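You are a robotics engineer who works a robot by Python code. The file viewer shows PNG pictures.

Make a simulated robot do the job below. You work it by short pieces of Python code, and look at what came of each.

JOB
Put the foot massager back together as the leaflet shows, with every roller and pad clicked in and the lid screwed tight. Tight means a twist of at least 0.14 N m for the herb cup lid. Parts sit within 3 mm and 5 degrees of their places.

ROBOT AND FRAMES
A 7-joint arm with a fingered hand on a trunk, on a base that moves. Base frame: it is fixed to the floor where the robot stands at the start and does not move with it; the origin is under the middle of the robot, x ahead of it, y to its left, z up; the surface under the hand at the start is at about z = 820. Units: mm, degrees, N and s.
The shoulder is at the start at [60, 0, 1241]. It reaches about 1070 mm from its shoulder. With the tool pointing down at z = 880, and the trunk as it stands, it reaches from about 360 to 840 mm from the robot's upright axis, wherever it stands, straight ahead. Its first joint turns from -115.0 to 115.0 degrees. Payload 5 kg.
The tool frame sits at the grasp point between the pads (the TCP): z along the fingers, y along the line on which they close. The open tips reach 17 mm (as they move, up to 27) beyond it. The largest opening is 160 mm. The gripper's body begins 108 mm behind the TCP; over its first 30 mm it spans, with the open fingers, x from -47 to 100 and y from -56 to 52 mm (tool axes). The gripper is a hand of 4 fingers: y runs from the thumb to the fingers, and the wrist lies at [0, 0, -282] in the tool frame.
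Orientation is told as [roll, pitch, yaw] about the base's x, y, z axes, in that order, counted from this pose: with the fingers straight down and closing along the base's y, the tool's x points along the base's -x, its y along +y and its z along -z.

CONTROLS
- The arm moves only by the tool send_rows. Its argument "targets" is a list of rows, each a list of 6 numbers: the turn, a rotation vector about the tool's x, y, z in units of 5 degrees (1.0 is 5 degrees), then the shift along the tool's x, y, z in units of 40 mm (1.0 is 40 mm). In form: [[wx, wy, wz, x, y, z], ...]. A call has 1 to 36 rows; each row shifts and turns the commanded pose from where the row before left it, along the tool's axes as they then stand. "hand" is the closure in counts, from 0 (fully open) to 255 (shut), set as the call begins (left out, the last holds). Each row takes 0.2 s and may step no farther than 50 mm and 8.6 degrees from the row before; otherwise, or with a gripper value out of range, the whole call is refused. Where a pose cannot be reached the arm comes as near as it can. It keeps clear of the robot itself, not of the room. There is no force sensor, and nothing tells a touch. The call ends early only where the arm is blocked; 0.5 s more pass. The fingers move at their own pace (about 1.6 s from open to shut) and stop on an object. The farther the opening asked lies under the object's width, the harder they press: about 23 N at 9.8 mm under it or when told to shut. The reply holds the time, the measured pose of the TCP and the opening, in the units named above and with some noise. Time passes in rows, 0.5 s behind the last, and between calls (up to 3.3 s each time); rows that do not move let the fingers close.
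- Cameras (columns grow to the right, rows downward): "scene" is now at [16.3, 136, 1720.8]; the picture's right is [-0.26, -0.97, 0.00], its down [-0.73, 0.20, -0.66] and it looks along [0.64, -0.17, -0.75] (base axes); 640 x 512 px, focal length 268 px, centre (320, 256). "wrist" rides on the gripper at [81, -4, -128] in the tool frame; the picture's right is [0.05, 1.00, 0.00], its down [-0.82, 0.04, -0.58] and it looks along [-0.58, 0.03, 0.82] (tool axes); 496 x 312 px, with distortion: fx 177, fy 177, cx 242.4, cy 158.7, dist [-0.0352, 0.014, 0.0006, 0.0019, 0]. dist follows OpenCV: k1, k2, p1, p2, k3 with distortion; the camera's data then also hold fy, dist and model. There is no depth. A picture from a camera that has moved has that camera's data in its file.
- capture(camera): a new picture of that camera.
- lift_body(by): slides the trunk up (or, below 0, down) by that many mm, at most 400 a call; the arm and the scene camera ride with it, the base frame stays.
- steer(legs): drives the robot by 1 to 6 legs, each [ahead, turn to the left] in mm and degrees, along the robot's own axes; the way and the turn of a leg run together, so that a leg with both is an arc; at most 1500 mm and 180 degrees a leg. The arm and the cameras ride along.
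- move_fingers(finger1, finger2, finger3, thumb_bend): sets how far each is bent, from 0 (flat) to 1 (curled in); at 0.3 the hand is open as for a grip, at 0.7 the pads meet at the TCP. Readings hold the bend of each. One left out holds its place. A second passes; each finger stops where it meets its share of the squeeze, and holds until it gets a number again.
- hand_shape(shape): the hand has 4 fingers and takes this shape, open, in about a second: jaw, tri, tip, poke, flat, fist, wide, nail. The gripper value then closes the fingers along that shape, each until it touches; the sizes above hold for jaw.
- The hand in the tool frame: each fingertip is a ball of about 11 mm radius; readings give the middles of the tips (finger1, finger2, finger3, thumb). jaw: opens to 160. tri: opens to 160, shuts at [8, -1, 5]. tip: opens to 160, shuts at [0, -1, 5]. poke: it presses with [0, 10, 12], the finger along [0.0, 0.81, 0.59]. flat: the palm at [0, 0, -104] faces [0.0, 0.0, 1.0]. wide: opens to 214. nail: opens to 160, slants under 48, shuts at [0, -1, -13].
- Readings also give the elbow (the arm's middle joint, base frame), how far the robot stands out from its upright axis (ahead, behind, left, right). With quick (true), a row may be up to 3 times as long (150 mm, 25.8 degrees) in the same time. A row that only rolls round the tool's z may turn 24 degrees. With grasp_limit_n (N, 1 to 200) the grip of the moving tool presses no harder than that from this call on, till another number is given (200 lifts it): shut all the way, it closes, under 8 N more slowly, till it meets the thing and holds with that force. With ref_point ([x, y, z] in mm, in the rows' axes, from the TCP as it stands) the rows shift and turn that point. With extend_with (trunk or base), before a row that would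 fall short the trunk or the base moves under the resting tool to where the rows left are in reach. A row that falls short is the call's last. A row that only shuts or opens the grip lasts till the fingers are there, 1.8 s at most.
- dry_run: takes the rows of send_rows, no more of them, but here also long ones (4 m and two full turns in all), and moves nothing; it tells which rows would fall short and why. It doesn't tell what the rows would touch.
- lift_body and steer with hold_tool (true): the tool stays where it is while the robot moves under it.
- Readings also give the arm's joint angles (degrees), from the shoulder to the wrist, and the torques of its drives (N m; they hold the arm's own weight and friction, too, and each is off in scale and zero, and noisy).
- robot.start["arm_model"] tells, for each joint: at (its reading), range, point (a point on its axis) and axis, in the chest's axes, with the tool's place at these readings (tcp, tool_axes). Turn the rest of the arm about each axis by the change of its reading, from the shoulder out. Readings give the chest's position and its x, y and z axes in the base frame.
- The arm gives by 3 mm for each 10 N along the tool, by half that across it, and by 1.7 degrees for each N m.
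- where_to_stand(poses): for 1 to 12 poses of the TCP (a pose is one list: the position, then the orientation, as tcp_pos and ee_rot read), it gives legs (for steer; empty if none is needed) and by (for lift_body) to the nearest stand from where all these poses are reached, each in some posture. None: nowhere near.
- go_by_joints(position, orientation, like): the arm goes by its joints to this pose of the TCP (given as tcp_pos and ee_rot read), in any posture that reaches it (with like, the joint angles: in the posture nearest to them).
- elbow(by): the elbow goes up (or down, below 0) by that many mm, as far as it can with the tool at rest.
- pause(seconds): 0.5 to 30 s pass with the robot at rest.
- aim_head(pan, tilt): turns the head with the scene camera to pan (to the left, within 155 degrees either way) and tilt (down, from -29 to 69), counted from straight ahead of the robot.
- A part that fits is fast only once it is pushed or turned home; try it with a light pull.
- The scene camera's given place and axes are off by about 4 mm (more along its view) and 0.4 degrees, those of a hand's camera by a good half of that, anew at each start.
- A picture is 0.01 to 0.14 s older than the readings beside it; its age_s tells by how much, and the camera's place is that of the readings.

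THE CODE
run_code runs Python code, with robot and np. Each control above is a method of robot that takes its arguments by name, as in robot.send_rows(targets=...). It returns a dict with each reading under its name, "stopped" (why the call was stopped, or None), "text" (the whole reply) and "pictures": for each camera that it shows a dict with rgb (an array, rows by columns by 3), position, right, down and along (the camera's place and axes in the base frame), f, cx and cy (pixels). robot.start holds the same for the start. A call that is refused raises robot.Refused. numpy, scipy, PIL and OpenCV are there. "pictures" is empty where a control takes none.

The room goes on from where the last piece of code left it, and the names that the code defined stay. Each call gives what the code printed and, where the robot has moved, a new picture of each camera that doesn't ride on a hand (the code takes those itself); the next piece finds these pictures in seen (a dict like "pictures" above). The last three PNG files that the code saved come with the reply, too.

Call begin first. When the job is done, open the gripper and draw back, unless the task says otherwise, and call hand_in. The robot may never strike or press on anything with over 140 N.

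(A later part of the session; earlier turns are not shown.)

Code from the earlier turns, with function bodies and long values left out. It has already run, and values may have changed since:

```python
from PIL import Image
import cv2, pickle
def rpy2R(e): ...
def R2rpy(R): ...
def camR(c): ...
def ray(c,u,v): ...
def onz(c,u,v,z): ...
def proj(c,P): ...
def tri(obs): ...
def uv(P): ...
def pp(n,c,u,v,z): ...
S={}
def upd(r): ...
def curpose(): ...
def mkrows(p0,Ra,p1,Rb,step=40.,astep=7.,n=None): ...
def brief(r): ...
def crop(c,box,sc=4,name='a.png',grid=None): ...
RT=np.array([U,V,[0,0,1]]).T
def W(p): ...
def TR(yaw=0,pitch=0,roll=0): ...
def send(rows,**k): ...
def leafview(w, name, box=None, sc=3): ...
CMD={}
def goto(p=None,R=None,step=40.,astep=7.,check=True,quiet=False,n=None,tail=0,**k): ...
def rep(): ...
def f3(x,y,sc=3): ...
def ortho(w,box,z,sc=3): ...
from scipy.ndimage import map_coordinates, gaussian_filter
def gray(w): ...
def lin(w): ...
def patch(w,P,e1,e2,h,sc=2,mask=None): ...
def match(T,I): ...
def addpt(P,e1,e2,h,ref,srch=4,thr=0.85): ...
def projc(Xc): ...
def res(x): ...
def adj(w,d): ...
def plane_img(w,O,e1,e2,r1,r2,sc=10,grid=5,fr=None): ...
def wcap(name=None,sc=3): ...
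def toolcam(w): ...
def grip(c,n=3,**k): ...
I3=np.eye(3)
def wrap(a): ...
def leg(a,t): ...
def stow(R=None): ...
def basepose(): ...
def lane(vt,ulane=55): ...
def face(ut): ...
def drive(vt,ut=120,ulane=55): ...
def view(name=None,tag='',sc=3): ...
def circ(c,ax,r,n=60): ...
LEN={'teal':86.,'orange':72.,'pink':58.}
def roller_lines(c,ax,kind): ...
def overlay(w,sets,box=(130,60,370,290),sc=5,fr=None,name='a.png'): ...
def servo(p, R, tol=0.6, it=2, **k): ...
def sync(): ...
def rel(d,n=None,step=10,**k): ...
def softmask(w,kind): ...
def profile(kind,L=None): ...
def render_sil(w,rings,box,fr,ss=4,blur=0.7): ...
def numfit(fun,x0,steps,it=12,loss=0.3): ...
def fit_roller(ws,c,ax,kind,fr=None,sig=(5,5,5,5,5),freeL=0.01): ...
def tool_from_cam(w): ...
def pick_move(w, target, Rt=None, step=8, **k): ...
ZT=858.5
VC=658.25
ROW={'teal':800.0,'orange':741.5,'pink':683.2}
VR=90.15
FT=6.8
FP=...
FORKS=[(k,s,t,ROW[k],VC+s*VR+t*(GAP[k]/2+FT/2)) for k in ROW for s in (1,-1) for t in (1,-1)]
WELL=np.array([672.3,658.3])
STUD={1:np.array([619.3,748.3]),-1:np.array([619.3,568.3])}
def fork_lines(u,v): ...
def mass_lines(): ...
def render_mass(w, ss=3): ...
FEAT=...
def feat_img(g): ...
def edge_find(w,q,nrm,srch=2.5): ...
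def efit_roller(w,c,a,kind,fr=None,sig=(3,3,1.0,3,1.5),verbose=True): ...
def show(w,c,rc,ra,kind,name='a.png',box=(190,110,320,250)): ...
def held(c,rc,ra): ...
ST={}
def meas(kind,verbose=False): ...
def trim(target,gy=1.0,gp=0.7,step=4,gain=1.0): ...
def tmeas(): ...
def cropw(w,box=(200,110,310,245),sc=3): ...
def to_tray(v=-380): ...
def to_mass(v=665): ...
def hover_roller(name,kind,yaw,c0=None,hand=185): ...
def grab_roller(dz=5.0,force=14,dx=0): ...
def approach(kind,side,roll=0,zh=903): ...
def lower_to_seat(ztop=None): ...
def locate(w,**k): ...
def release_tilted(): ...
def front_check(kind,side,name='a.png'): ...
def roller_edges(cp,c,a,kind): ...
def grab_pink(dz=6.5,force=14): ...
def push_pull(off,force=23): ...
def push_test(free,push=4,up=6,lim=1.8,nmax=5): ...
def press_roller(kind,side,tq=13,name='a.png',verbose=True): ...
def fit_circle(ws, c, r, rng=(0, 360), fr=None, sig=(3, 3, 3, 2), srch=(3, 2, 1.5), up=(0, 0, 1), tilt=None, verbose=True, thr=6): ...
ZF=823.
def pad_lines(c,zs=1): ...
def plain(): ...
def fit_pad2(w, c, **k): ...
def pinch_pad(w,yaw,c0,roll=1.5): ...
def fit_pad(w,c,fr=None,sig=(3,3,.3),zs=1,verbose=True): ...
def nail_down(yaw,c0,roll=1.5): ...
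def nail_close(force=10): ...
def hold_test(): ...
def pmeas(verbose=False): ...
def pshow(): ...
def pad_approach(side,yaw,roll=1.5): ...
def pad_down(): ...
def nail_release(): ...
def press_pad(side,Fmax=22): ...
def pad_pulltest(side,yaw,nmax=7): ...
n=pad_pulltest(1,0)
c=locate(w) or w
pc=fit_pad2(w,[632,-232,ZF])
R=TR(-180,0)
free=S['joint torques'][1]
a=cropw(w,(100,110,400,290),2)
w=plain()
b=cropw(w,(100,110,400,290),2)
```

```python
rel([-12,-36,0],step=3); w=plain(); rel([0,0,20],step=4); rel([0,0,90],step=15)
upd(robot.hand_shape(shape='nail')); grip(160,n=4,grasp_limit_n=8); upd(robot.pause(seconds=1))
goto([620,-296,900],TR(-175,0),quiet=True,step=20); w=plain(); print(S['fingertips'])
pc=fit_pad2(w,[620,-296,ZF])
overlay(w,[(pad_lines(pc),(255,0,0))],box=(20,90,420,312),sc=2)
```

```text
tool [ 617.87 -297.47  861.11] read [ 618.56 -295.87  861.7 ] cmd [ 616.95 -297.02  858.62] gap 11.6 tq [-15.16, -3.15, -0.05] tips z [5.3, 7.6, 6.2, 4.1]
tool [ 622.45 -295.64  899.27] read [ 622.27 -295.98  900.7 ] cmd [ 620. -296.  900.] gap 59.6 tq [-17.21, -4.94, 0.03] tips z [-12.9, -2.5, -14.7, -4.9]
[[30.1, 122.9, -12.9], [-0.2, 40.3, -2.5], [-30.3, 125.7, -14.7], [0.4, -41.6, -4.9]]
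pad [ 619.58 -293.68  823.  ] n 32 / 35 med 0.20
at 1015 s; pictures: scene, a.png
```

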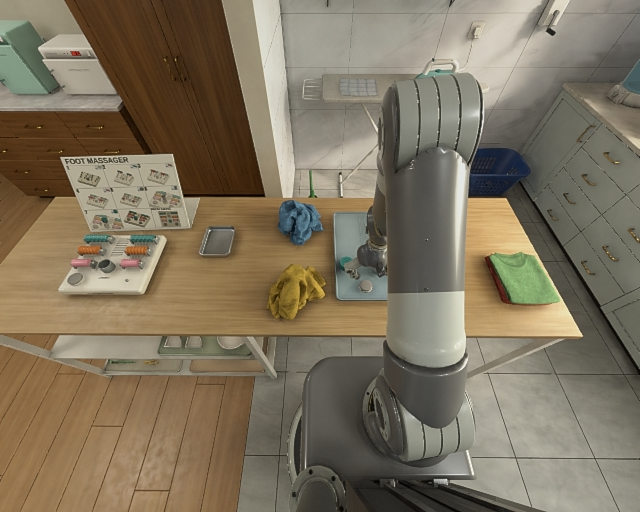

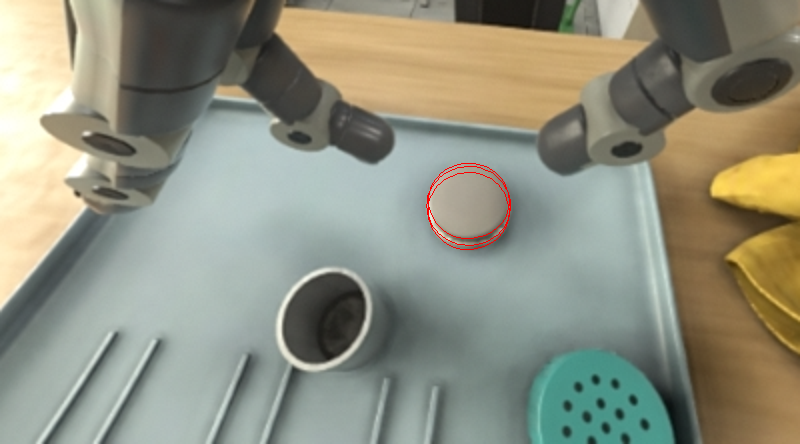

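```python
nail_down(-180,pc)
def nail_close(force=10,c=208):
    rel([0,0,0.7],step=1)
    grip(179,n=3,grasp_limit_n=6); plain(); rel([0,0,-3.5],step=1); plain()
    grip(c,n=6,grasp_limit_n=force); w=plain(); print(S['fingertips']); a=cropw(w,(170,110,340,260),4)
    rel([0,0,12],step=3); plain(); upd(robot.pause(seconds=4)); w=plain(); print(S['fingertips'])
    ST['rc']=fit_pad2(toolcam(w),[0,-1,1.5],fr=I3,zs=-1,sig=(3,3,1))
    b=overlay(toolcam(w),[(pad_lines(ST['rc'],-1),(255,0,0))],box=(170,110,340,260),sc=4,fr=I3,name=None)
    Image.fromarray(np.hstack([a,b])).save('a.png')
nail_close()
```

```text
tool [ 622.48 -295.74  899.37] read [ 622.27 -295.98  900.8 ] cmd [ 620. -296.  900.] gap 59.6 tq [-16.55, -5.03, 0.08] tips z [-12.9, -2.5, -14.7, -4.9]
pad [ 619.51 -293.77  823.  ] n 32 / 35 med 0.18
tool [ 617.77 -295.97  843.89] read [ 619.54 -295.66  844.8 ] cmd [ 617.04 -295.03  845.66] gap 59.6 tq [-18.19, -3.91, 0.01] tips z [-12.9, -2.5, -14.7, -4.9]
pad [ 618.63 -294.09  823.  ] n 25 / 35 med 0.14
tool [ 618.93 -294.47  838.56] read [ 619.05 -295.77  838.  ] cmd [ 617.91 -294.16  838.79] gap 59.6 tq [-18.05, -3.76, 0.02] tips z [-12.9, -2.5, -14.7, -4.9]
pad [ 618.63 -293.82  823.  ] n 28 / 35 med 0.09
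tool [ 619.39 -294.64  835.19] read [ 618.73 -295.22  836.5 ] cmd [ 617.62 -294.5   835.26] gap 52.6 tq [-17.74, -3.37, 0.0] tips z [-15.3, -7.3, -14.5, -10.4]
tool [ 618.98 -294.65  833.47] read [ 617.45 -294.07  834.  ] cmd [ 617.62 -294.5   833.76] gap 52.6 tq [-18.44, -3.33, 0.08] tips z [-15.3, -7.3, -14.5, -10.4]
tool [ 620.09 -295.42  831.89] read [ 618.37 -294.07  832.7 ] cmd [ 617.62 -294.5   832.26] gap 52.6 tq [-18.01, -3.37, -0.02] tips z [-15.3, -7.3, -14.5, -10.4]
tool [ 620.39 -295.26  829.43] read [ 619.5  -295.46  830.5 ] cmd [ 617.62 -294.5   830.76] gap 52.6 tq [-18.06, -3.5, 0.01] tips z [-15.3, -7.3, -14.5, -10.4]
tool [ 619.37 -295.93  829.29] read [ 618.9  -295.08  830.7 ] cmd [ 617.62 -294.5   829.26] gap 52.6 tq [-18.3, -3.71, 0.05] tips z [-15.3, -7.3, -14.5, -10.4]
tool [ 618.45 -295.3   826.84] read [ 619.95 -295.67  829.4 ] cmd [ 617.62 -294.5   827.76] gap 52.0 tq [-17.8, -3.57, 0.01] tips z [-15.3, -7.3, -14.5, -10.8]
tool [ 618.26 -294.41  827.73] read [ 619.96 -295.26  828.8 ] cmd [ 617.62 -294.5   826.26] gap 52.0 tq [-17.55, -3.54, -0.03] tips z [-15.3, -7.3, -14.5, -10.8]
tool [ 618.99 -295.02  827.67] read [ 619.11 -293.71  827.6 ] cmd [ 617.62 -294.5   824.76] gap 51.9 tq [-16.96, -2.45, -0.05] tips z [-15.3, -7.3, -14.5, -10.3]
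pad [ 618.25 -294.44  823.  ] n 32 / 35 med 0.14
pad in tool [-0.73 -0.68  4.66] [[30.4, 124.3, -15.3], [0.7, 36.5, -7.3], [-30.1, 123.6, -14.5], [0.4, -39.1, -10.3]]
tool [ 619.71 -294.53  825.46] read [ 619.42 -295.58  827.3 ] cmd [ 617.62 -294.5   825.46] gap 39.3 tq [-17.2, -3.58, 0.01] tips z [-11.8, -12.6, -10.9, -13.5]
tool [ 618.69 -294.04  824.12] read [ 619.08 -294.94  825.3 ] cmd [ 617.62 -294.5   821.96] gap 40.5 tq [-16.16, -2.72, -0.03] tips z [-13.0, -12.6, -9.6, -13.7]
tool [ 620.75 -295.99  826.22] read [ 621.31 -296.7   826.7 ] cmd [ 617.62 -294.5   821.96] gap 38.3 tq [-15.43, -2.78, 0.35] tips z [-0.3, -12.4, -1.3, -14.8]
[[30.2, 106.8, -0.3], [0.6, 29.7, -12.4], [-29.8, 108.5, -1.3], [-0.7, -32.0, -14.8]]
tool [ 617.57 -296.63  834.08] read [ 619.15 -294.82  836.1 ] cmd [ 617.62 -294.5   833.96] gap 37.5 tq [-17.88, -3.19, 0.07] tips z [3.6, -11.3, 5.2, -14.8]
tool [ 617.5  -296.69  834.02] read [ 619.05 -294.85  836.1 ] cmd [ 617.62 -294.5   833.96] gap 37.5 tq [-17.87, -3.87, 0.09] tips z [3.6, -11.3, 4.0, -14.8]
[[29.8, 95.7, 3.6], [0.0, 30.7, -11.3], [-29.8, 94.9, 4.0], [-0.7, -32.0, -14.8]]
pad [-1.18  0.13  4.51] n 30 / 35 med 0.18
at 1043 s; pictures: scene, a.png
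```

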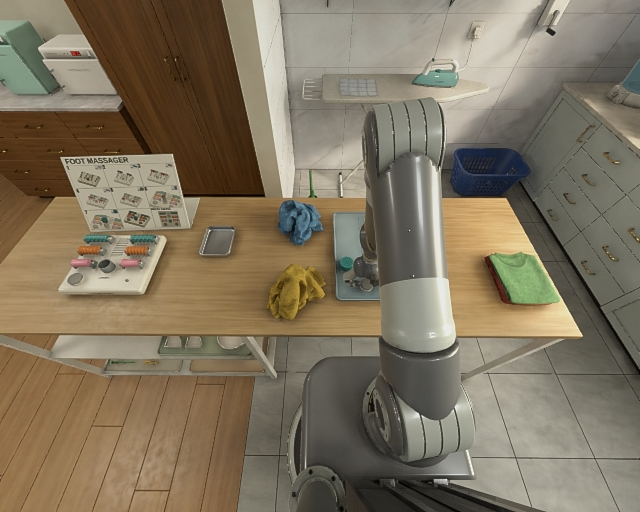

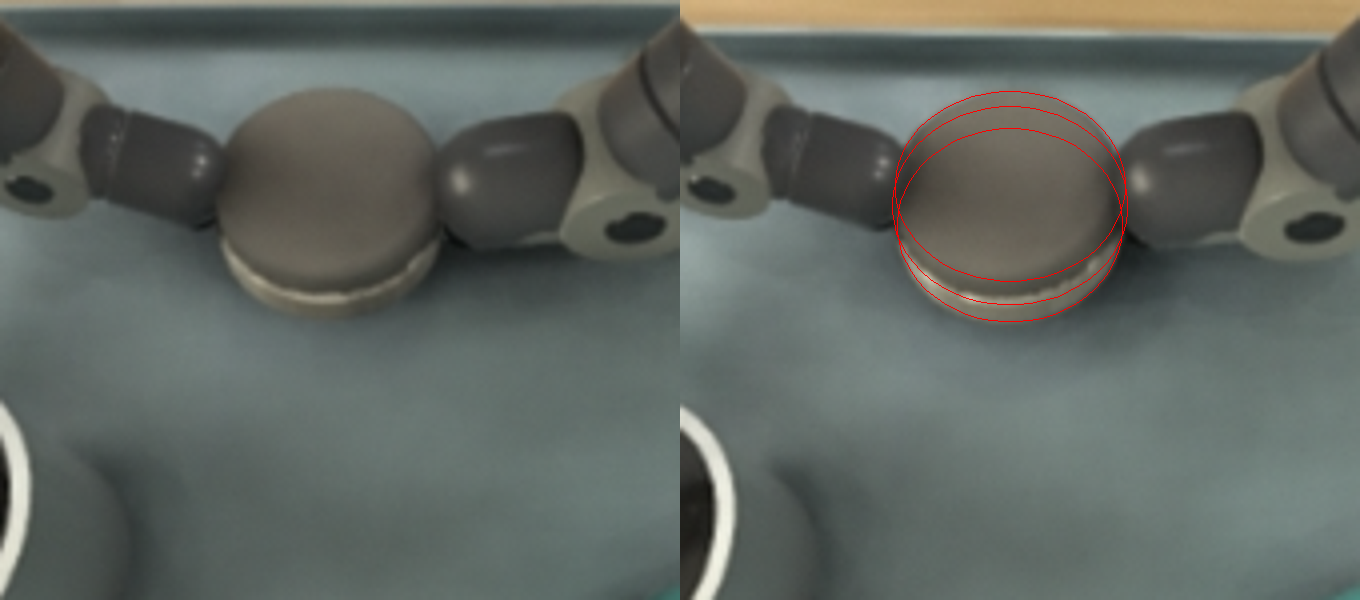

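```python
rel([0,0,-3],step=1); grip(179,n=4,grasp_limit_n=6); w=plain(); print(S['fingertips'])
p,Rt=tool_from_cam(w); pc=fit_pad2(w,[619,-295,ZF]); R=TR(-180,0,1.5)
tg=pc-uv(R@np.array([0,-0.8,0])); pick_move(w,tg+[0,0,4],R,step=2); w=plain()
rel([0,0,823.9+0.6-uv(CMD['p'])[2]],step=1); w=plain(); print(S['fingertips'])
p,Rt=tool_from_cam(w); print('pad in tool',Rt.T@(W(fit_pad2(w,pc))-p))
grip(255,n=6,grasp_limit_n=10); w=plain(); print(S['fingertips']); a=cropw(w,(170,110,340,260),4)
rel([0,0,12],step=3); upd(robot.pause(seconds=2)); w=plain(); print(S['fingertips'])
ST['rc']=fit_pad2(toolcam(w),[0,-1,1.5],fr=I3,zs=-1,sig=(3,3,1))
rc=hold_test()
```

```text
tool [ 618.96 -295.82  833.23] read [ 618.39 -295.09  833.5 ] cmd [ 617.62 -294.5   830.96] gap 49.0 tq [-17.0, -2.43, 0.11] tips z [4.4, -11.5, 4.1, -14.3]
[[30.0, 95.1, 4.4], [0.0, 34.6, -11.5], [-30.7, 96.0, 4.1], [1.4, -36.4, -14.3]]
pad [ 618.9  -296.18  823.  ] n 29 / 35 med 0.15
tool [ 620.11 -297.13  829.65] read [ 619.74 -297.05  830.7 ] cmd [ 617.55 -295.66  824.75] gap 49.0 tq [-14.52, -2.03, -0.09] tips z [4.0, -11.5, 4.1, -14.3]
tool [ 620.13 -297.21  829.68] read [ 619.77 -297.15  830.7 ] cmd [ 617.55 -295.66  824.5 ] gap 49.0 tq [-13.95, -2.19, -0.1] tips z [4.0, -11.5, 4.1, -14.3]
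[[29.4, 96.0, 4.0], [0.0, 34.6, -11.5], [-30.7, 96.0, 4.1], [1.4, -36.4, -14.3]]
pad [ 620.63 -296.29  823.  ] n 27 / 35 med 0.23
pad in tool [ 0.47 -1.28  6.63]
tool [ 619.27 -299.3   826.22] read [ 619.02 -297.93  827.  ] cmd [ 617.55 -295.66  824.5 ] gap 38.8 tq [-16.0, -3.17, 0.39] tips z [-1.4, -11.8, -1.1, -14.1]
[[29.6, 106.0, -1.4], [0.4, 29.8, -11.8], [-30.0, 105.8, -1.1], [0.2, -31.5, -14.1]]
tool [ 618.59 -295.58  836.01] read [ 620.56 -295.64  837.7 ] cmd [ 617.55 -295.66  836.5 ] gap 38.8 tq [-18.01, -3.57, 0.04] tips z [4.0, -11.8, 4.1, -14.1]
[[30.1, 95.4, 4.0], [0.4, 29.8, -11.8], [-29.8, 98.9, 4.1], [0.2, -31.5, -14.1]]
pad [-0.6   0.42  3.11] n 23 / 35 med 0.06
tool [ 619.64 -296.16  847.07] read [ 619.46 -295.27  848.1 ] cmd [ 617.55 -295.66  846.5 ] gap 38.2 tq [-17.47, -4.36, 0.01] tips z [4.0, -11.5, 5.4, -14.1]
[[30.1, 95.4, 4.0], [-1.0, 30.6, -11.5], [-30.0, 94.8, 5.4], [0.2, -31.5, -14.1]]
pad [-0.29  0.54  2.71] n 27 / 35 med 0.15
at 1080 s; pictures: scene, a.png
```

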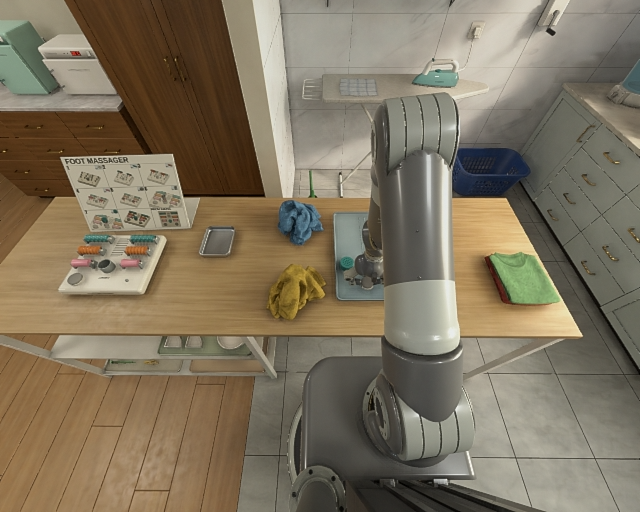

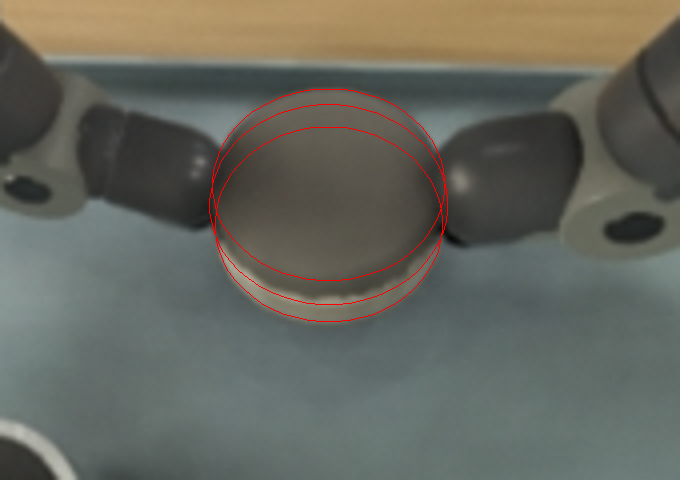

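```python
ST['rc']=rc
PADS={1}; CUP_IN=False
def render_mass(w,ss=3):
    im=np.full((312*ss,496*ss),205,np.uint8); cp=uv(w['position'])
    def draw(P,col):
        Xc=(P@RT.T-w['position'])@camR(w)
        if Xc[:,2].min()<20 or np.abs(Xc[:,:2]/Xc[:,2:]).max()>2.2: return
        q=((projc(Xc)+0.5)*ss-0.5)*16; cv2.fillPoly(im,[q.round().astype(np.int32)],int(col),cv2.LINE_AA,4)
    for i in range(8):
        u=733.9+10.87*i; draw(np.array([[u-1.8,680.6,ZT],[u+1.8,680.6,ZT],[u+1.8,635.9,ZT],[u-1.8,635.9,ZT]]),85)
    objs=[]
    for f in FORKS:
        faces=[]; u,v=f[3:]; a=np.array([[u+x,v+FT/2,ZT+z] for x,z in FP]); b=a-[0,FT,0]
        def add(P,n,col):
            P=np.array(P)
            if (cp-P.mean(0))@np.array(n)>0: faces.append((np.linalg.norm(cp-P.mean(0)),P,col))
        for i in range(9):
            d=FP[i+1]-FP[i]; n=np.array([-d[1],0,d[0]]);n/=np.linalg.norm(n)
            add([a[i],a[i+1],b[i+1],b[i]],n,100+(50 if FP[i][1]>20 else 25)*n[2])
        faces.sort(key=lambda x:-x[0]); add(a,[0,1,0],100); add(b,[0,-1,0],100)
        objs.append((np.hypot(u-cp[0],v-cp[1]),[(P,c) for _,P,c in faces]))
    for k in ROW:
        for s in (1,-1):
            xs,rs=profile(k); rs=rs+(0.4 if k=='pink' else 0); c=np.array([ROW[k],VC+s*VR,876.8]); rr=[circ(c+[0,x,0],[0,1,0],r,20) for x,r in zip(xs,rs)]; col={'teal':95,'orange':115,'pink':140}[k]
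            fs=[(np.array([rr[j][i],rr[j][i+1],rr[j+1][i+1],rr[j+1][i]]),col) for j in range(len(rr)-1) for i in range(20)]+[(rr[0],col),(rr[-1],col)]
            objs.append((np.hypot(c[0]-cp[0],max(abs(c[1]-cp[1]),0.1)) if abs(c[1]-cp[1])>LEN[k]/2 else np.hypot(c[0]-cp[0],0),fs))
    def cyl(c,r,z0,z1,col):
        a=circ([*c,z0],[0,0,1],r,32);b=circ([*c,z1],[0,0,1],r,32); return [(np.array([a[i],a[i+1],b[i+1],b[i]]),col) for i in range(32)]
    objs.append((np.hypot(*(WELL-cp[:2])),cyl(WELL,22.2,ZT,888,120)+[(circ([*WELL,888],[0,0,1],22.2),155),(circ([*WELL,888],[0,0,1],19.4),60)]))
    for k,s in STUD.items():
        if k in PADS: objs.append((np.hypot(*(s-cp[:2])),cyl(s,24.5,ZT,ZT+8,180)+cyl(s,23,ZT+8,ZT+15,110)+[(circ([*s,ZT+17],[0,0,1],20),135)]))
        else: objs.append((np.hypot(*(s-cp[:2])),cyl(s,5,ZT,ZT+6,115)+[(circ([*s,ZT+6.5],[0,0,1],4.3),160)]))
    for _,fs in sorted(objs,key=lambda x:-x[0]):
        for P,c in fs: draw(P,c)
    return gaussian_filter(cv2.resize(im.astype(np.float32),(496,312),interpolation=cv2.INTER_AREA),0.65)
FEAT[19]=(np.array([*STUD[1],ZT+10]),30)
SKIP=set()
goto([620,-296,1010],step=20,quiet=True)
to_mass(620); print(S['finger_gap'],S['fingertips'])
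goto([*STUD[-1],970],TR(-180,0,1.5),quiet=True); pmeas(True)
pad_approach(-1,-180)
overlay(ST['c'] or ST['w'],[(mass_lines(),(255,0,0))],box=(130,110,496,312),sc=4,name='b.png');
```

```text
lane end [ 56.5 620.2  89.5]
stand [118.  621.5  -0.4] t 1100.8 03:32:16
37.6 [[30.1, 95.4, 4.0], [-1.0, 30.6, -11.5], [-30.0, 94.8, 5.4], [0.2, -31.5, -14.1]]
locate [ 0.29  1.31  0.02  0.   -0.    0.25] n 2 [18, 20] rms 0.02
pad [0.67 0.1  2.71] n 29 / 35 med 0.54
pad at [621.34 568.64 964.52] in hand [0.67 0.1  2.71] tool [620.67 568.81 967.23] cmd [619.3 568.3 970. ] fix [0.29 1.31 0.02] gap 37.6 tq [-15.71, -6.26, -0.01]
locate: too few 1
pad [ 1.31 -0.01  2.71] n 26 / 35 med 0.26
pad at [621.6  568.21 895.04] in hand [ 1.31 -0.01  2.71] tool [620.29 568.26 897.74] cmd [619.3 568.3 900. ] fix None gap 37.6 tq [-17.62, -5.37, 0.02]
locate: too few 1
pad at [620.23 568.27 879.14] in hand [1.46 0.11 2.71] tool [618.77 568.45 881.84] cmd [617.   568.39 882.96] fix None gap 37.6 tq [-17.79, -4.94, 0.02]
locate: too few 1
pad [ 1.42 -0.04  2.71] n 23 / 35 med 0.25
pad at [619.5  569.15 869.67] in hand [ 1.42 -0.04  2.71] tool [618.08 569.18 872.37] cmd [616.26 568.41 874.82] fix None gap 37.6 tq [-18.25, -4.56, -0.02]
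at 1109 s; pictures: scene, a.png, b.png
```

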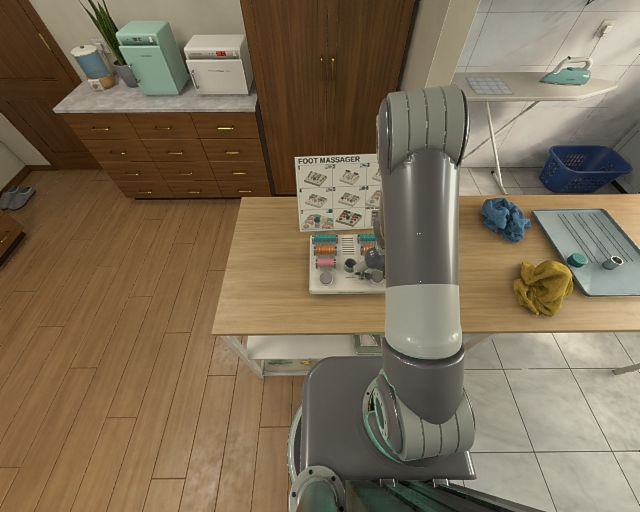

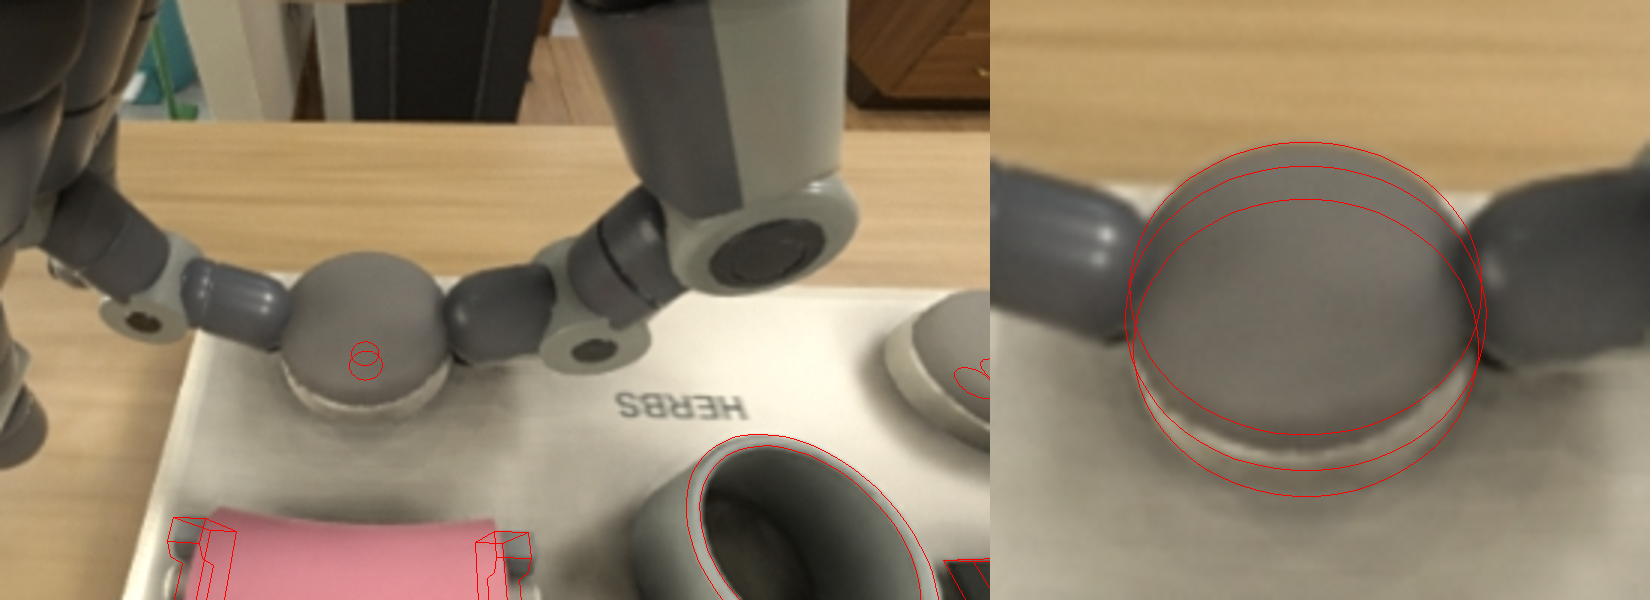

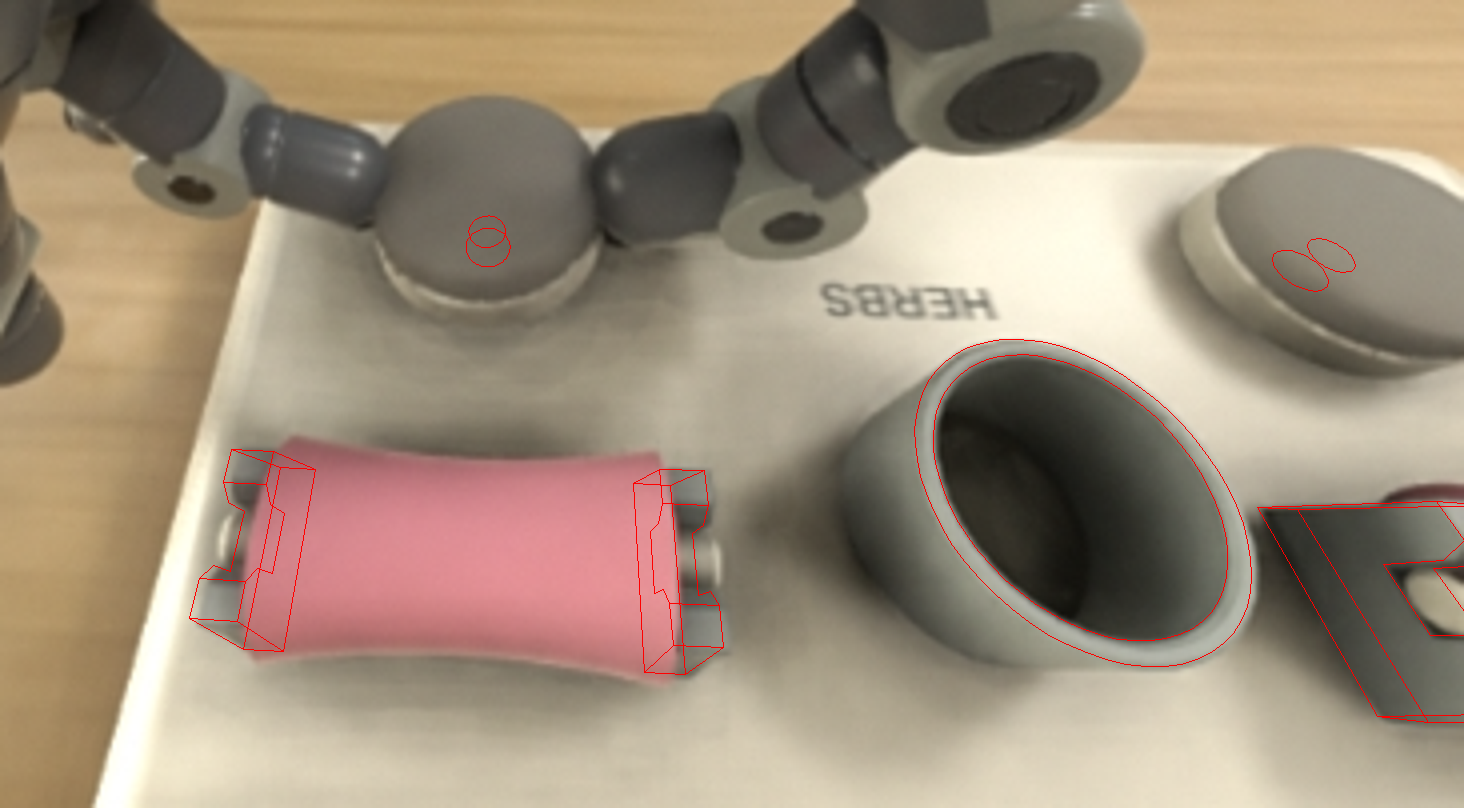

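```python
def pmeas2():
    w=view(None,'m'); cc,_,_=fit_circle([w],[*WELL,888],19.5,sig=(2,2,.01,.01),srch=(2.5,1.5),verbose=False)
    fx=np.array([*(WELL-cc[:2]),0]); rc=fit_pad(toolcam(w),ST['rc'],fr=I3,zs=-1,sig=(3,3,.1),verbose=False)
    p,R=tool_from_cam(w); hc=uv(p+R@rc)+fx; ST.update(w=w,c=None,rc1=rc,hc=hc)
    print('pad at',hc,'in hand',rc,'tool',uv(p)+fx,'cmd',uv(CMD['p']),'fix',fx,'gap',S['finger_gap'],'tq',S['joint torques'][1:6:2]); return hc
ST['rc']=np.array([1.4,0,2.7]); pmeas2()
free=S['joint torques'][1]; d=ST['tg']-ST['hc']; rel([0.8*d[0],0.8*d[1],-2],step=1.5); pmeas2()
for i in range(7):
    rel([0,0,-2],step=1); pmeas2()
    if S['joint torques'][1]>free+1.0: break
pshow()
```

```text
pad at [619.45 568.82 869.78] in hand [1.49 0.03 2.7 ] tool [617.96 568.92 872.47] cmd [616.26 568.41 874.82] fix [-0.11 -0.27  0.  ] gap 37.6 tq [-17.56, -5.22, 0.01]
pad at [618.97 569.1  867.83] in hand [ 1.42 -0.12  2.7 ] tool [617.55 569.05 870.53] cmd [616.14 567.99 872.82] fix [-0.73  0.13  0.  ] gap 37.6 tq [-17.81, -4.76, 0.07]
pad at [618.94 569.04 865.81] in hand [ 1.59 -0.48  2.7 ] tool [617.35 568.62 868.52] cmd [616.14 567.99 870.82] fix [-0.1   0.69  0.  ] gap 37.6 tq [-17.14, -3.66, 0.06]
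pad at [619.34 568.93 865.66] in hand [ 1.63 -0.57  2.7 ] tool [617.71 568.43 868.37] cmd [616.14 567.99 868.82] fix [-0.63  0.07  0.  ] gap 37.6 tq [-17.26, -3.54, 0.12]
pad at [620.07 568.69 862.54] in hand [ 2.39 -0.13  2.7 ] tool [617.68 568.62 865.24] cmd [616.14 567.99 866.82] fix [-0.87 -0.61  0.  ] gap 37.5 tq [-16.96, -2.79, 0.27]
pad at [619.97 568.68 861.75] in hand [ 2.22 -0.23  2.7 ] tool [617.76 568.52 864.46] cmd [616.14 567.99 864.82] fix [0.03 0.26 0.  ] gap 37.1 tq [-16.06, -1.83, 0.25]
at 1116 s; pictures: scene, a.png
```

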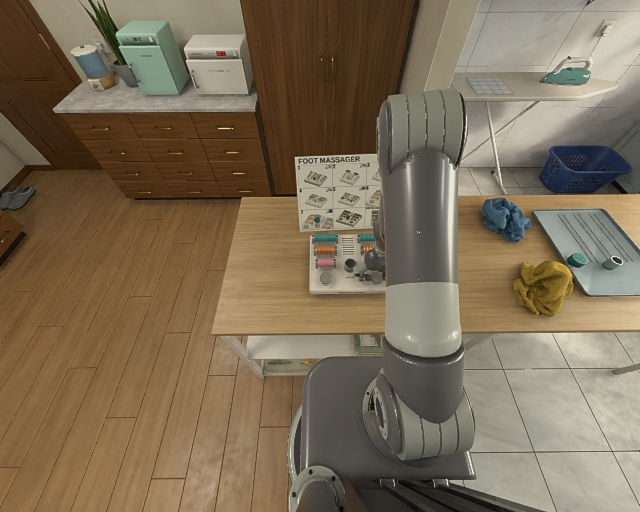

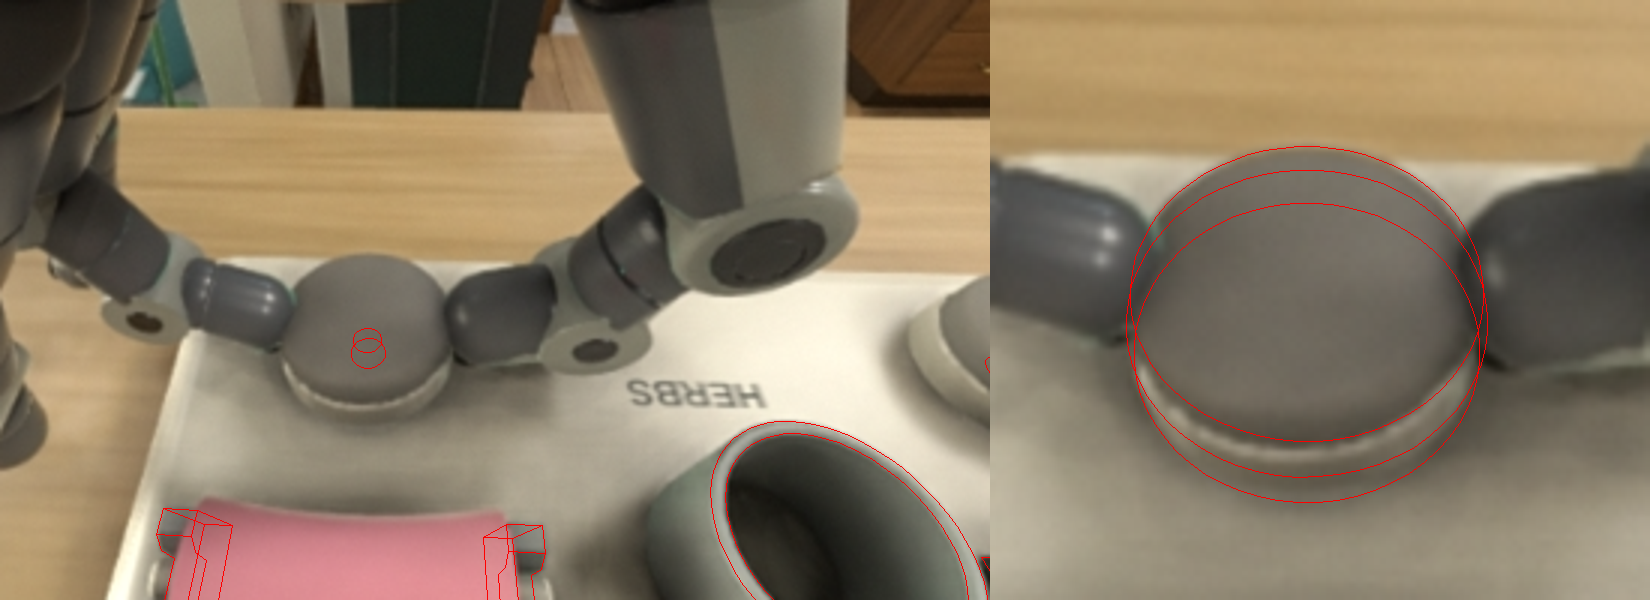

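```python
rel([1.7,-0.3,0.5],step=1); pmeas2()
for i in range(3):
    rel([0,0,-1.5],step=1); pmeas2()
pshow()
```

```text
pad at [620.36 568.61 861.28] in hand [ 1.55 -1.12  2.7 ] tool [618.82 567.57 864.02] cmd [617.84 567.69 865.32] fix [ 1.07 -1.06  0.  ] gap 36.6 tq [-17.69, -5.03, -0.53]
pad at [620.27 568.27 861.13] in hand [ 1.45 -0.87  2.7 ] tool [618.83 567.48 863.86] cmd [617.84 567.69 863.82] fix [ 1.09 -1.08  0.  ] gap 37.1 tq [-17.56, -5.49, -0.55]
pad at [620.18 568.11 860.89] in hand [ 1.33 -0.79  2.7 ] tool [618.85 567.4  863.61] cmd [617.84 567.69 862.32] fix [ 1.1  -1.08  0.  ] gap 37.3 tq [-16.58, -5.02, -0.55]
pad at [619.03 568.32 859.57] in hand [ 0.61 -0.2   2.7 ] tool [618.42 568.21 862.27] cmd [617.84 567.69 860.82] fix [-0.47 -0.05  0.  ] gap 37.8 tq [-16.16, -4.97, -0.63]
at 1120 s; pictures: scene, a.png
```

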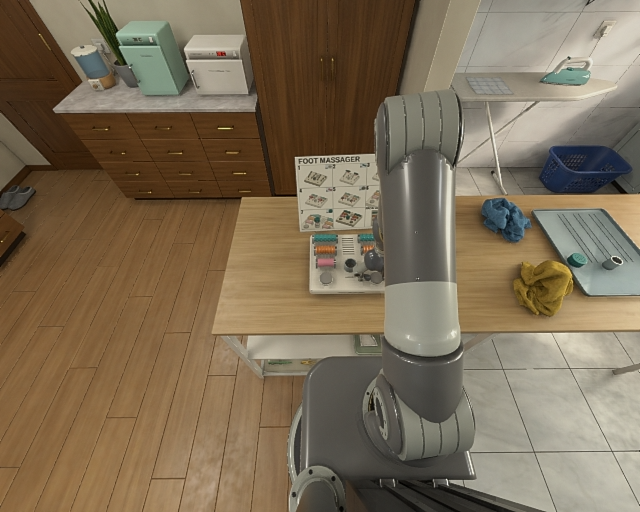

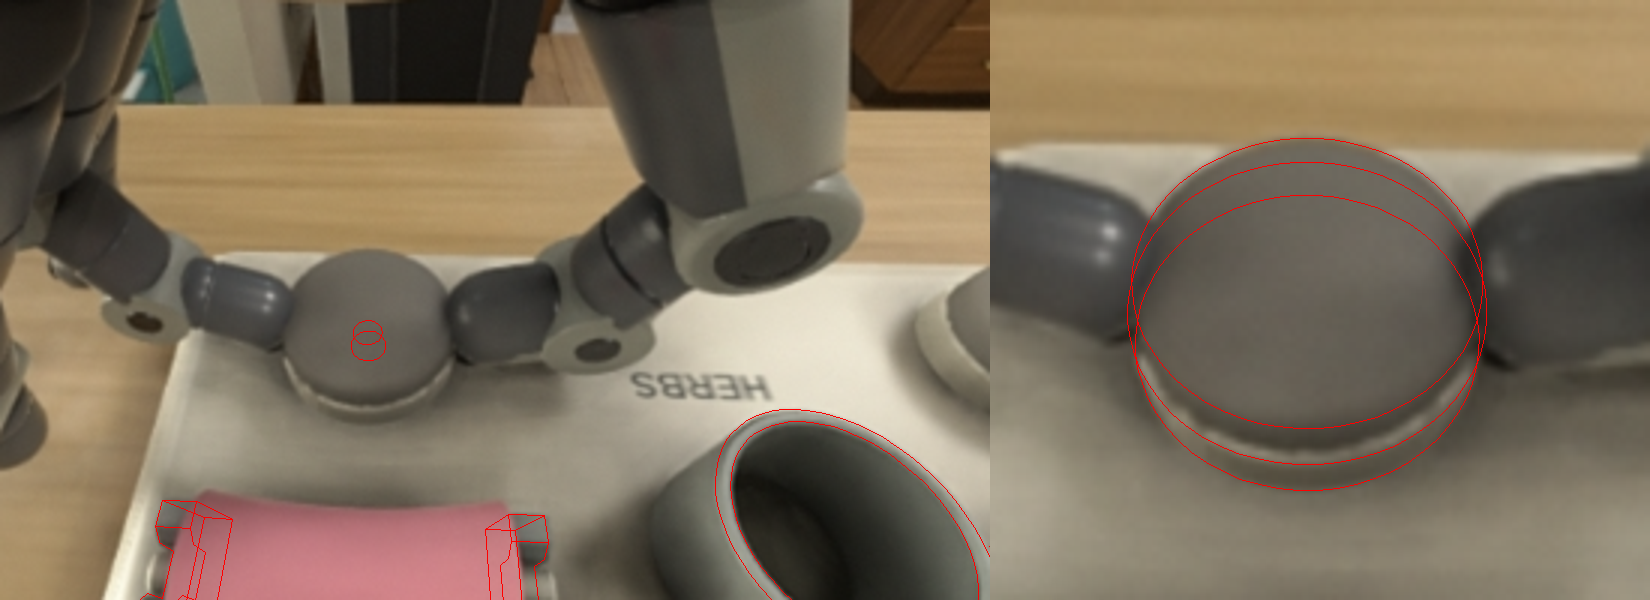

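```python
rel([0.5,0,-2.5],step=1); pmeas2(); rel([0,0,3],step=1)
nail_release(); PADS={1,-1}; FEAT[20]=(np.array([*STUD[-1],ZT+10]),30)
w=view(None,'m'); c=locate(w) or w; fit_pad2(c,[*STUD[-1],ZT])
overlay(c,[(pad_lines([*STUD[-1],ZT]),(255,0,0))],box=(190,150,310,270),sc=4,name='b.png')
press_pad(-1)
```

```text
pad at [618.48 568.1  858.31] in hand [-0.2  0.5  2.7] tool [618.68 568.67 861.  ] cmd [618.34 567.69 858.32] fix [-0.19  0.81  0.  ] gap 39.1 tq [-14.95, -5.17, -0.71]
locate: too few 1
pad [619.3  568.17 858.5 ] n 29 / 35 med 0.11
[[30.0, 16.6, 5.4], [0.4, 17.5, 6.5], [-29.8, 17.2, 6.3], [-0.3, -19.3, 4.1]]
tool [620.6  567.16 904.42] read [622.49 567.82 904.5 ] cmd [620.2 568.3 906. ] fix [-0.47  0.65  0.57] gap 12.8 tq [-17.47, -5.14, -0.05] tips z [5.4, 6.5, 6.3, 4.1]
tool [620.52 567.96 897.39] read [622.57 567.94 897.8 ] cmd [619.8  569.44 896.58] fix [0.14 0.69 0.49] gap 11.9 tq [-15.72, -4.86, 0.08] tips z [5.4, 6.5, 6.3, 4.6]
tool [621.04 568.05 897.05] read [623.09 569.28 897.6 ] cmd [619.8  569.44 893.58] fix [-0.16 -2.12  0.1 ] gap 12.3 tq [-12.47, -2.98, 0.08] tips z [5.4, 6.4, 6.3, 4.3]
tool [621.11 567.97 896.39] read [621.41 569.01 897.9 ] cmd [619.8  569.44 890.58] fix [-0.54 -1.15  0.94] gap 12.4 tq [-12.04, -2.83, -0.27] tips z [5.4, 6.5, 6.3, 5.0]
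tool [621.28 567.45 896.41] read [621.31 568.99 897.9 ] cmd [619.8  569.44 887.58] fix [-0.53 -1.62  0.94] gap 12.4 tq [-9.17, -1.69, -0.22] tips z [5.4, 6.5, 6.3, 5.0]
tool [621.58 567.9  896.4 ] read [621.38 568.7  896.7 ] cmd [619.8  569.44 884.58] fix [-0.43 -1.2   0.85] gap 12.1 tq [-6.77, -1.11, -0.44] tips z [5.4, 5.7, 6.3, 5.0]
force about 24 N [[30.0, 16.6, 5.4], [-0.1, 16.4, 5.7], [-29.8, 17.2, 6.3], [0.0, -19.6, 5.0]]
at 1147 s; pictures: scene, b.png, a.png
```

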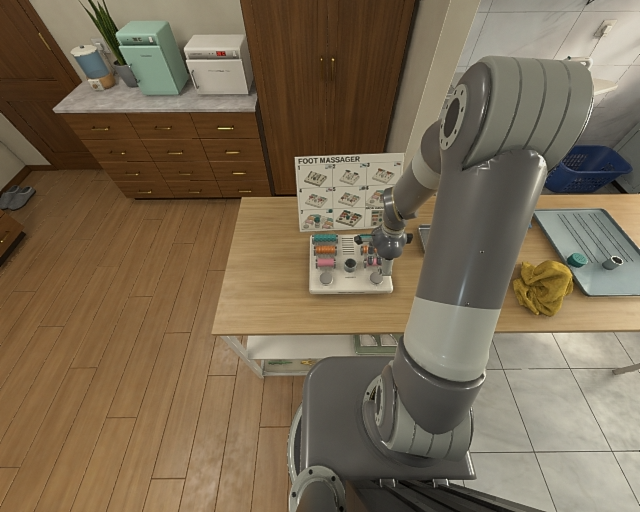

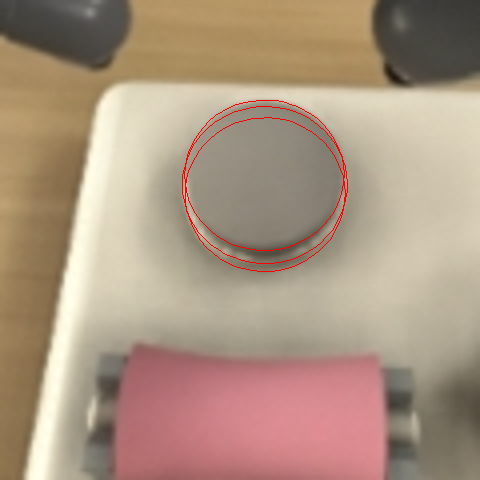

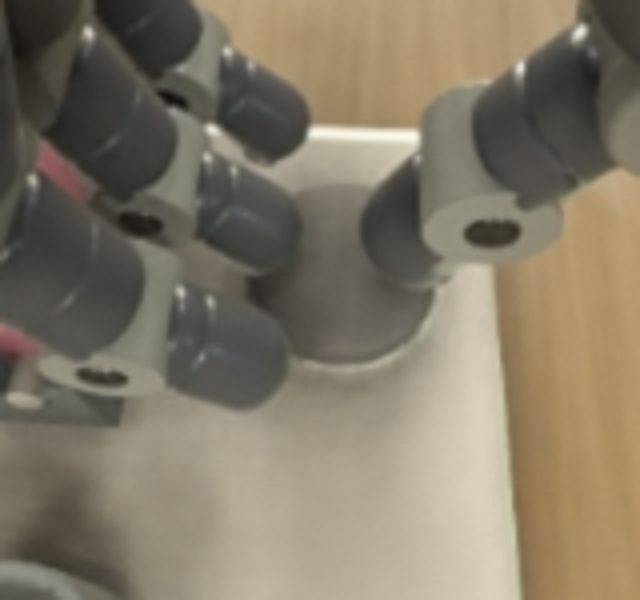

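```python
n=pad_pulltest(-1,-180,nmax=6)
```

```text
tool [620.48 566.95 892.73] read [619.99 568.49 894.3 ] cmd [619.3 568.3 895. ] gap 52.3 tq [-17.54, -4.5, -0.06] tips z [-15.1, -9.4, -12.3, -9.6]
pad [620.02 567.84 858.5 ] n 27 / 35 med 0.22
tool [621.88 568.27 873.06] read [619.54 568.19 873.5 ] cmd [618.84 568.2  874.8 ] gap 52.3 tq [-18.03, -4.38, 0.05] tips z [-15.1, -9.4, -12.3, -9.6]
pad [621.15 569.21 858.5 ] n 32 / 35 med 0.19
tool [619.95 567.41 863.94] read [619.62 568.31 865.  ] cmd [618.12 568.14 866.27] gap 52.3 tq [-17.97, -4.57, 0.0] tips z [-15.1, -9.4, -12.3, -9.6]
tool [618.19 566.84 860.62] read [619.63 568.72 861.9 ] cmd [618.12 568.14 861.77] gap 48.5 tq [-17.59, -4.2, 0.01] tips z [-15.1, -11.6, -15.1, -14.1]
tool [618.93 567.74 860.14] read [618.88 567.94 860.6 ] cmd [618.12 568.14 861.77] gap 38.4 tq [-17.64, -4.34, -0.18] tips z [4.0, -12.0, 4.5, -14.3]
[[30.5, 94.9, 4.0], [-0.2, 30.1, -12.0], [-30.0, 97.6, 4.5], [-0.4, -32.4, -14.3]]
tool [618.93 567.74 860.14] read [618.88 567.94 860.6 ] cmd [618.12 568.14 862.57] gap 38.4 tq [-17.64, -4.28, -0.23] tips z [4.0, -12.0, 4.5, -13.8]
tool [618.96 567.95 860.34] read [618.93 568.16 860.9 ] cmd [618.12 568.14 863.37] gap 38.1 tq [-18.6, -4.73, -0.24] tips z [4.0, -12.0, 4.5, -14.6]
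tool [618.79 567.31 860.96] read [619.2  568.83 861.8 ] cmd [618.12 568.14 864.17] gap 37.6 tq [-19.12, -5.28, -0.34] tips z [4.0, -11.5, 4.5, -13.4]
tool [618.93 567.35 861.28] read [619.37 568.97 862.1 ] cmd [618.12 568.14 864.97] gap 37.5 tq [-20.6, -6.31, -0.47] tips z [4.0, -11.5, 4.5, -13.4]
at 1170 s; pictures: scene, a.png
```

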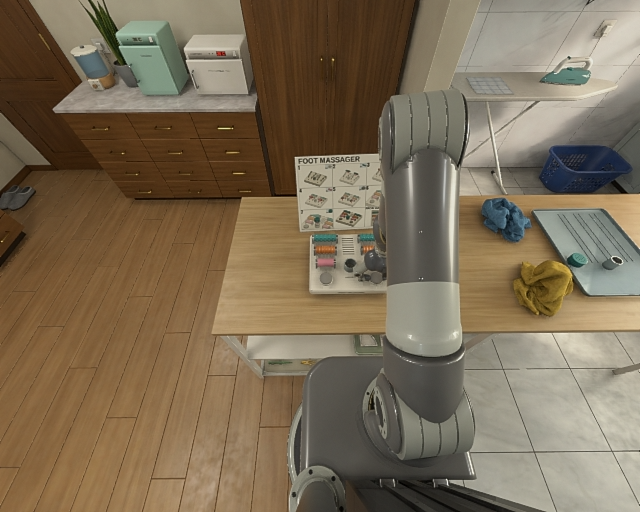

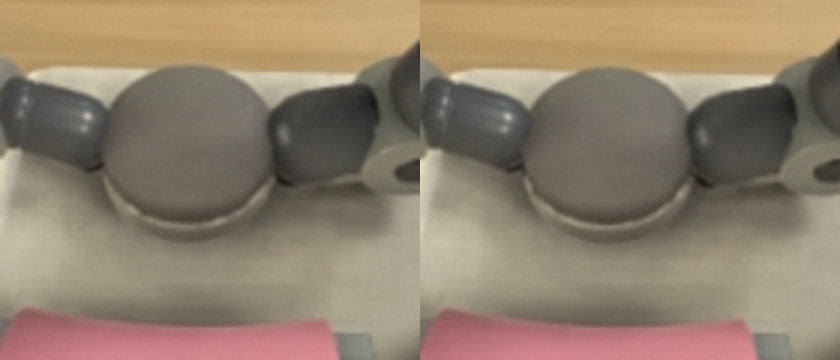

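```python
rel([0,0,-n-3.5],step=1.5); plain(); nail_release()
w=view(None,'m'); fit_pad2(w,[*STUD[-1],ZT])
rel([0,0,40],step=20); upd(robot.hand_shape(shape='jaw'))
to_tray(-330)
R=TR(-90,0,2)
goto([689,-343.5,970],R,quiet=True,hand=165,grasp_limit_n=14)
goto([689,-343.5,900],R,quiet=True,step=20)
w=plain(); print(S['fingertips'],S['bend'])
cc,r_,_=fit_circle([w],[689.1,-343.5,866],16.2,sig=(3,3,.01,.3))
def cup_lines(top,ax=(0,0,1)):
    top=np.array(top,float);ax=np.array(ax,float); return [circ(top,ax,16.2),circ(top,ax,18.5),circ(top-43*ax,ax,18.2)]
overlay(w,[(cup_lines(cc),(255,0,0))],box=(170,110,340,280),sc=4)
```

```text
tool [618.42 568.34 859.94] read [619.64 568.21 860.  ] cmd [618.12 568.14 858.27] gap 38.6 tq [-16.18, -6.76, -0.83] tips z [4.0, -11.8, 4.5, -14.0]
pad [619.67 569.3  858.5 ] n 29 / 35 med 0.21
lane end [  52.1 -337.7  -90.9]
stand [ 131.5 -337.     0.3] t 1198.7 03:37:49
tool [ 688.06 -344.4   900.73] read [ 688.23 -344.04  901.7 ] cmd [ 689.  -343.5  900. ] gap 56.7 tq [-19.3, -6.11, -0.05] tips z [6.1, 5.9, 5.8, 4.6]
[[30.6, 39.1, 6.1], [0.9, 38.4, 5.9], [-29.5, 38.4, 5.8], [0.0, -40.6, 4.6]] [0.56, 0.56, 0.56, 0.56]
circle [ 688.87 -345.13  866.  ] r 16.41 tilt [0. 0.] n [45] med 0.04
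at 1202 s; pictures: scene, a.png
```

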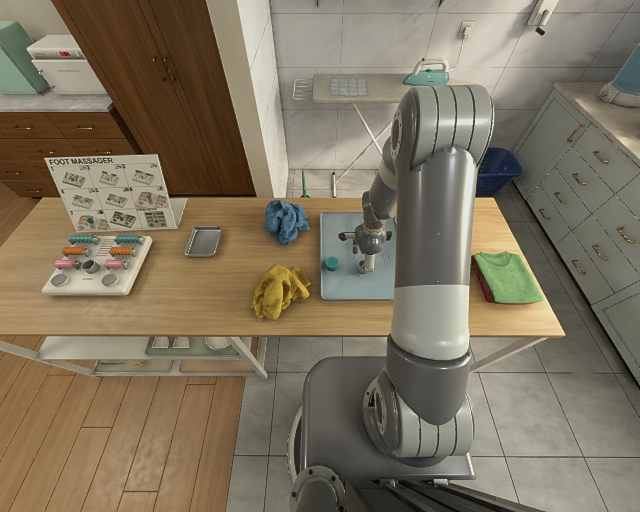

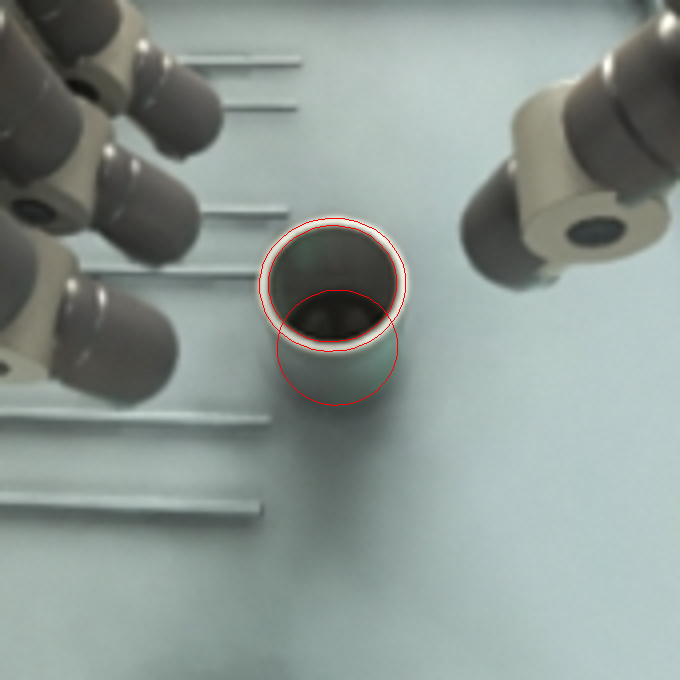

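```python
tg=cc+[0,0,-8]-uv(R@np.array([0,-1,5.]))
pick_move(w,tg+[0,0,12],R,step=6); w=plain(); cc,_,_=fit_circle([w],cc,16.3,sig=(3,3,.01,.3))
tg=cc+[0,0,-8]-uv(R@np.array([0,-1,5.])); pick_move(w,tg,R,step=4); grip(184,n=2); w=plain()
cc,_,_=fit_circle([w],cc,16.3,sig=(3,3,.01,.3)); p,Rt=tool_from_cam(w); ct=Rt.T@(W(cc)-p); print('rim in tool',ct)
assert abs(ct[0])<1.6 and abs(ct[1]+1)<2.2
upd(robot.move_fingers(finger2=0.8,thumb_bend=0.8)); upd(robot.pause(seconds=1)); print(S['fingertips'],S['bend'])
w=plain(); a=cropw(w,(190,110,320,250),4)
rel([0,0,15],step=3); upd(robot.pause(seconds=2)); w=plain(); print(S['fingertips'])
def fit_cup(w,top,verbose=True):
    tc=toolcam(w)
    t,_,_=fit_circle([tc],top,16.35,fr=I3,sig=(3,3,.01,.05),verbose=False)
    b,_,_=fit_circle([tc],t+[0,0,43],18.2,(-55,56),fr=I3,sig=(3,1.0,.01,.01),verbose=False,thr=4,srch=(2.5,1.5))
    if verbose: print('cup top',t,'bottom',b)
    return t,b
t,b=fit_cup(w,ct); ST['rc']=t
b_=overlay(toolcam(w),[(cup_lines(t,(0,0,-1)),(255,0,0))],box=(190,110,320,250),sc=4,fr=I3,name=None)
Image.fromarray(np.hstack([a,b_])).save('a.png')
```

```text
tool [ 691.12 -343.63  875.27] read [ 690.69 -344.52  876.1 ] cmd [ 690.64 -344.23  874.31] gap 56.7 tq [-20.19, -5.6, 0.0] tips z [6.1, 5.9, 5.8, 4.6]
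circle [ 690.67 -344.04  866.  ] r 16.47 tilt [0. 0.] n [45] med 0.04
tool [ 688.34 -345.4   862.5 ] read [ 690.48 -344.47  863.6 ] cmd [ 691.02 -344.64  862.07] gap 44.2 tq [-19.56, -5.9, -0.03] tips z [7.7, 6.9, 6.1, 3.6]
circle [ 688.45 -345.11  866.  ] r 16.45 tilt [0. 0.] n [45] med 0.05
rim in tool [ 0.29  0.23 -3.49]
[[29.6, 32.8, 7.7], [0.3, 34.8, 7.1], [-29.9, 33.2, 6.1], [0.8, -19.3, 0.3]] [0.59, 0.58, 0.59, 0.64]
tool [ 688.43 -345.38  862.4 ] read [ 690.48 -344.47  863.5 ] cmd [ 691.02 -344.64  862.07] gap 45.0 tq [-19.14, -5.74, -0.01] tips z [7.7, 7.1, 6.1, 0.3]
tool [ 689.4  -344.56  877.44] read [ 690.64 -344.74  878.7 ] cmd [ 691.02 -344.64  877.07] gap 45.0 tq [-19.3, -5.72, -0.01] tips z [7.7, 7.1, 6.1, 0.3]
[[29.6, 32.8, 7.7], [0.3, 34.8, 7.1], [-29.9, 33.2, 6.1], [0.8, -19.3, 0.3]]
cup top [ 1.59 -1.07 -3.49] bottom [ 1.8  -1.8  39.51]
at 1214 s; pictures: scene, a.png
```

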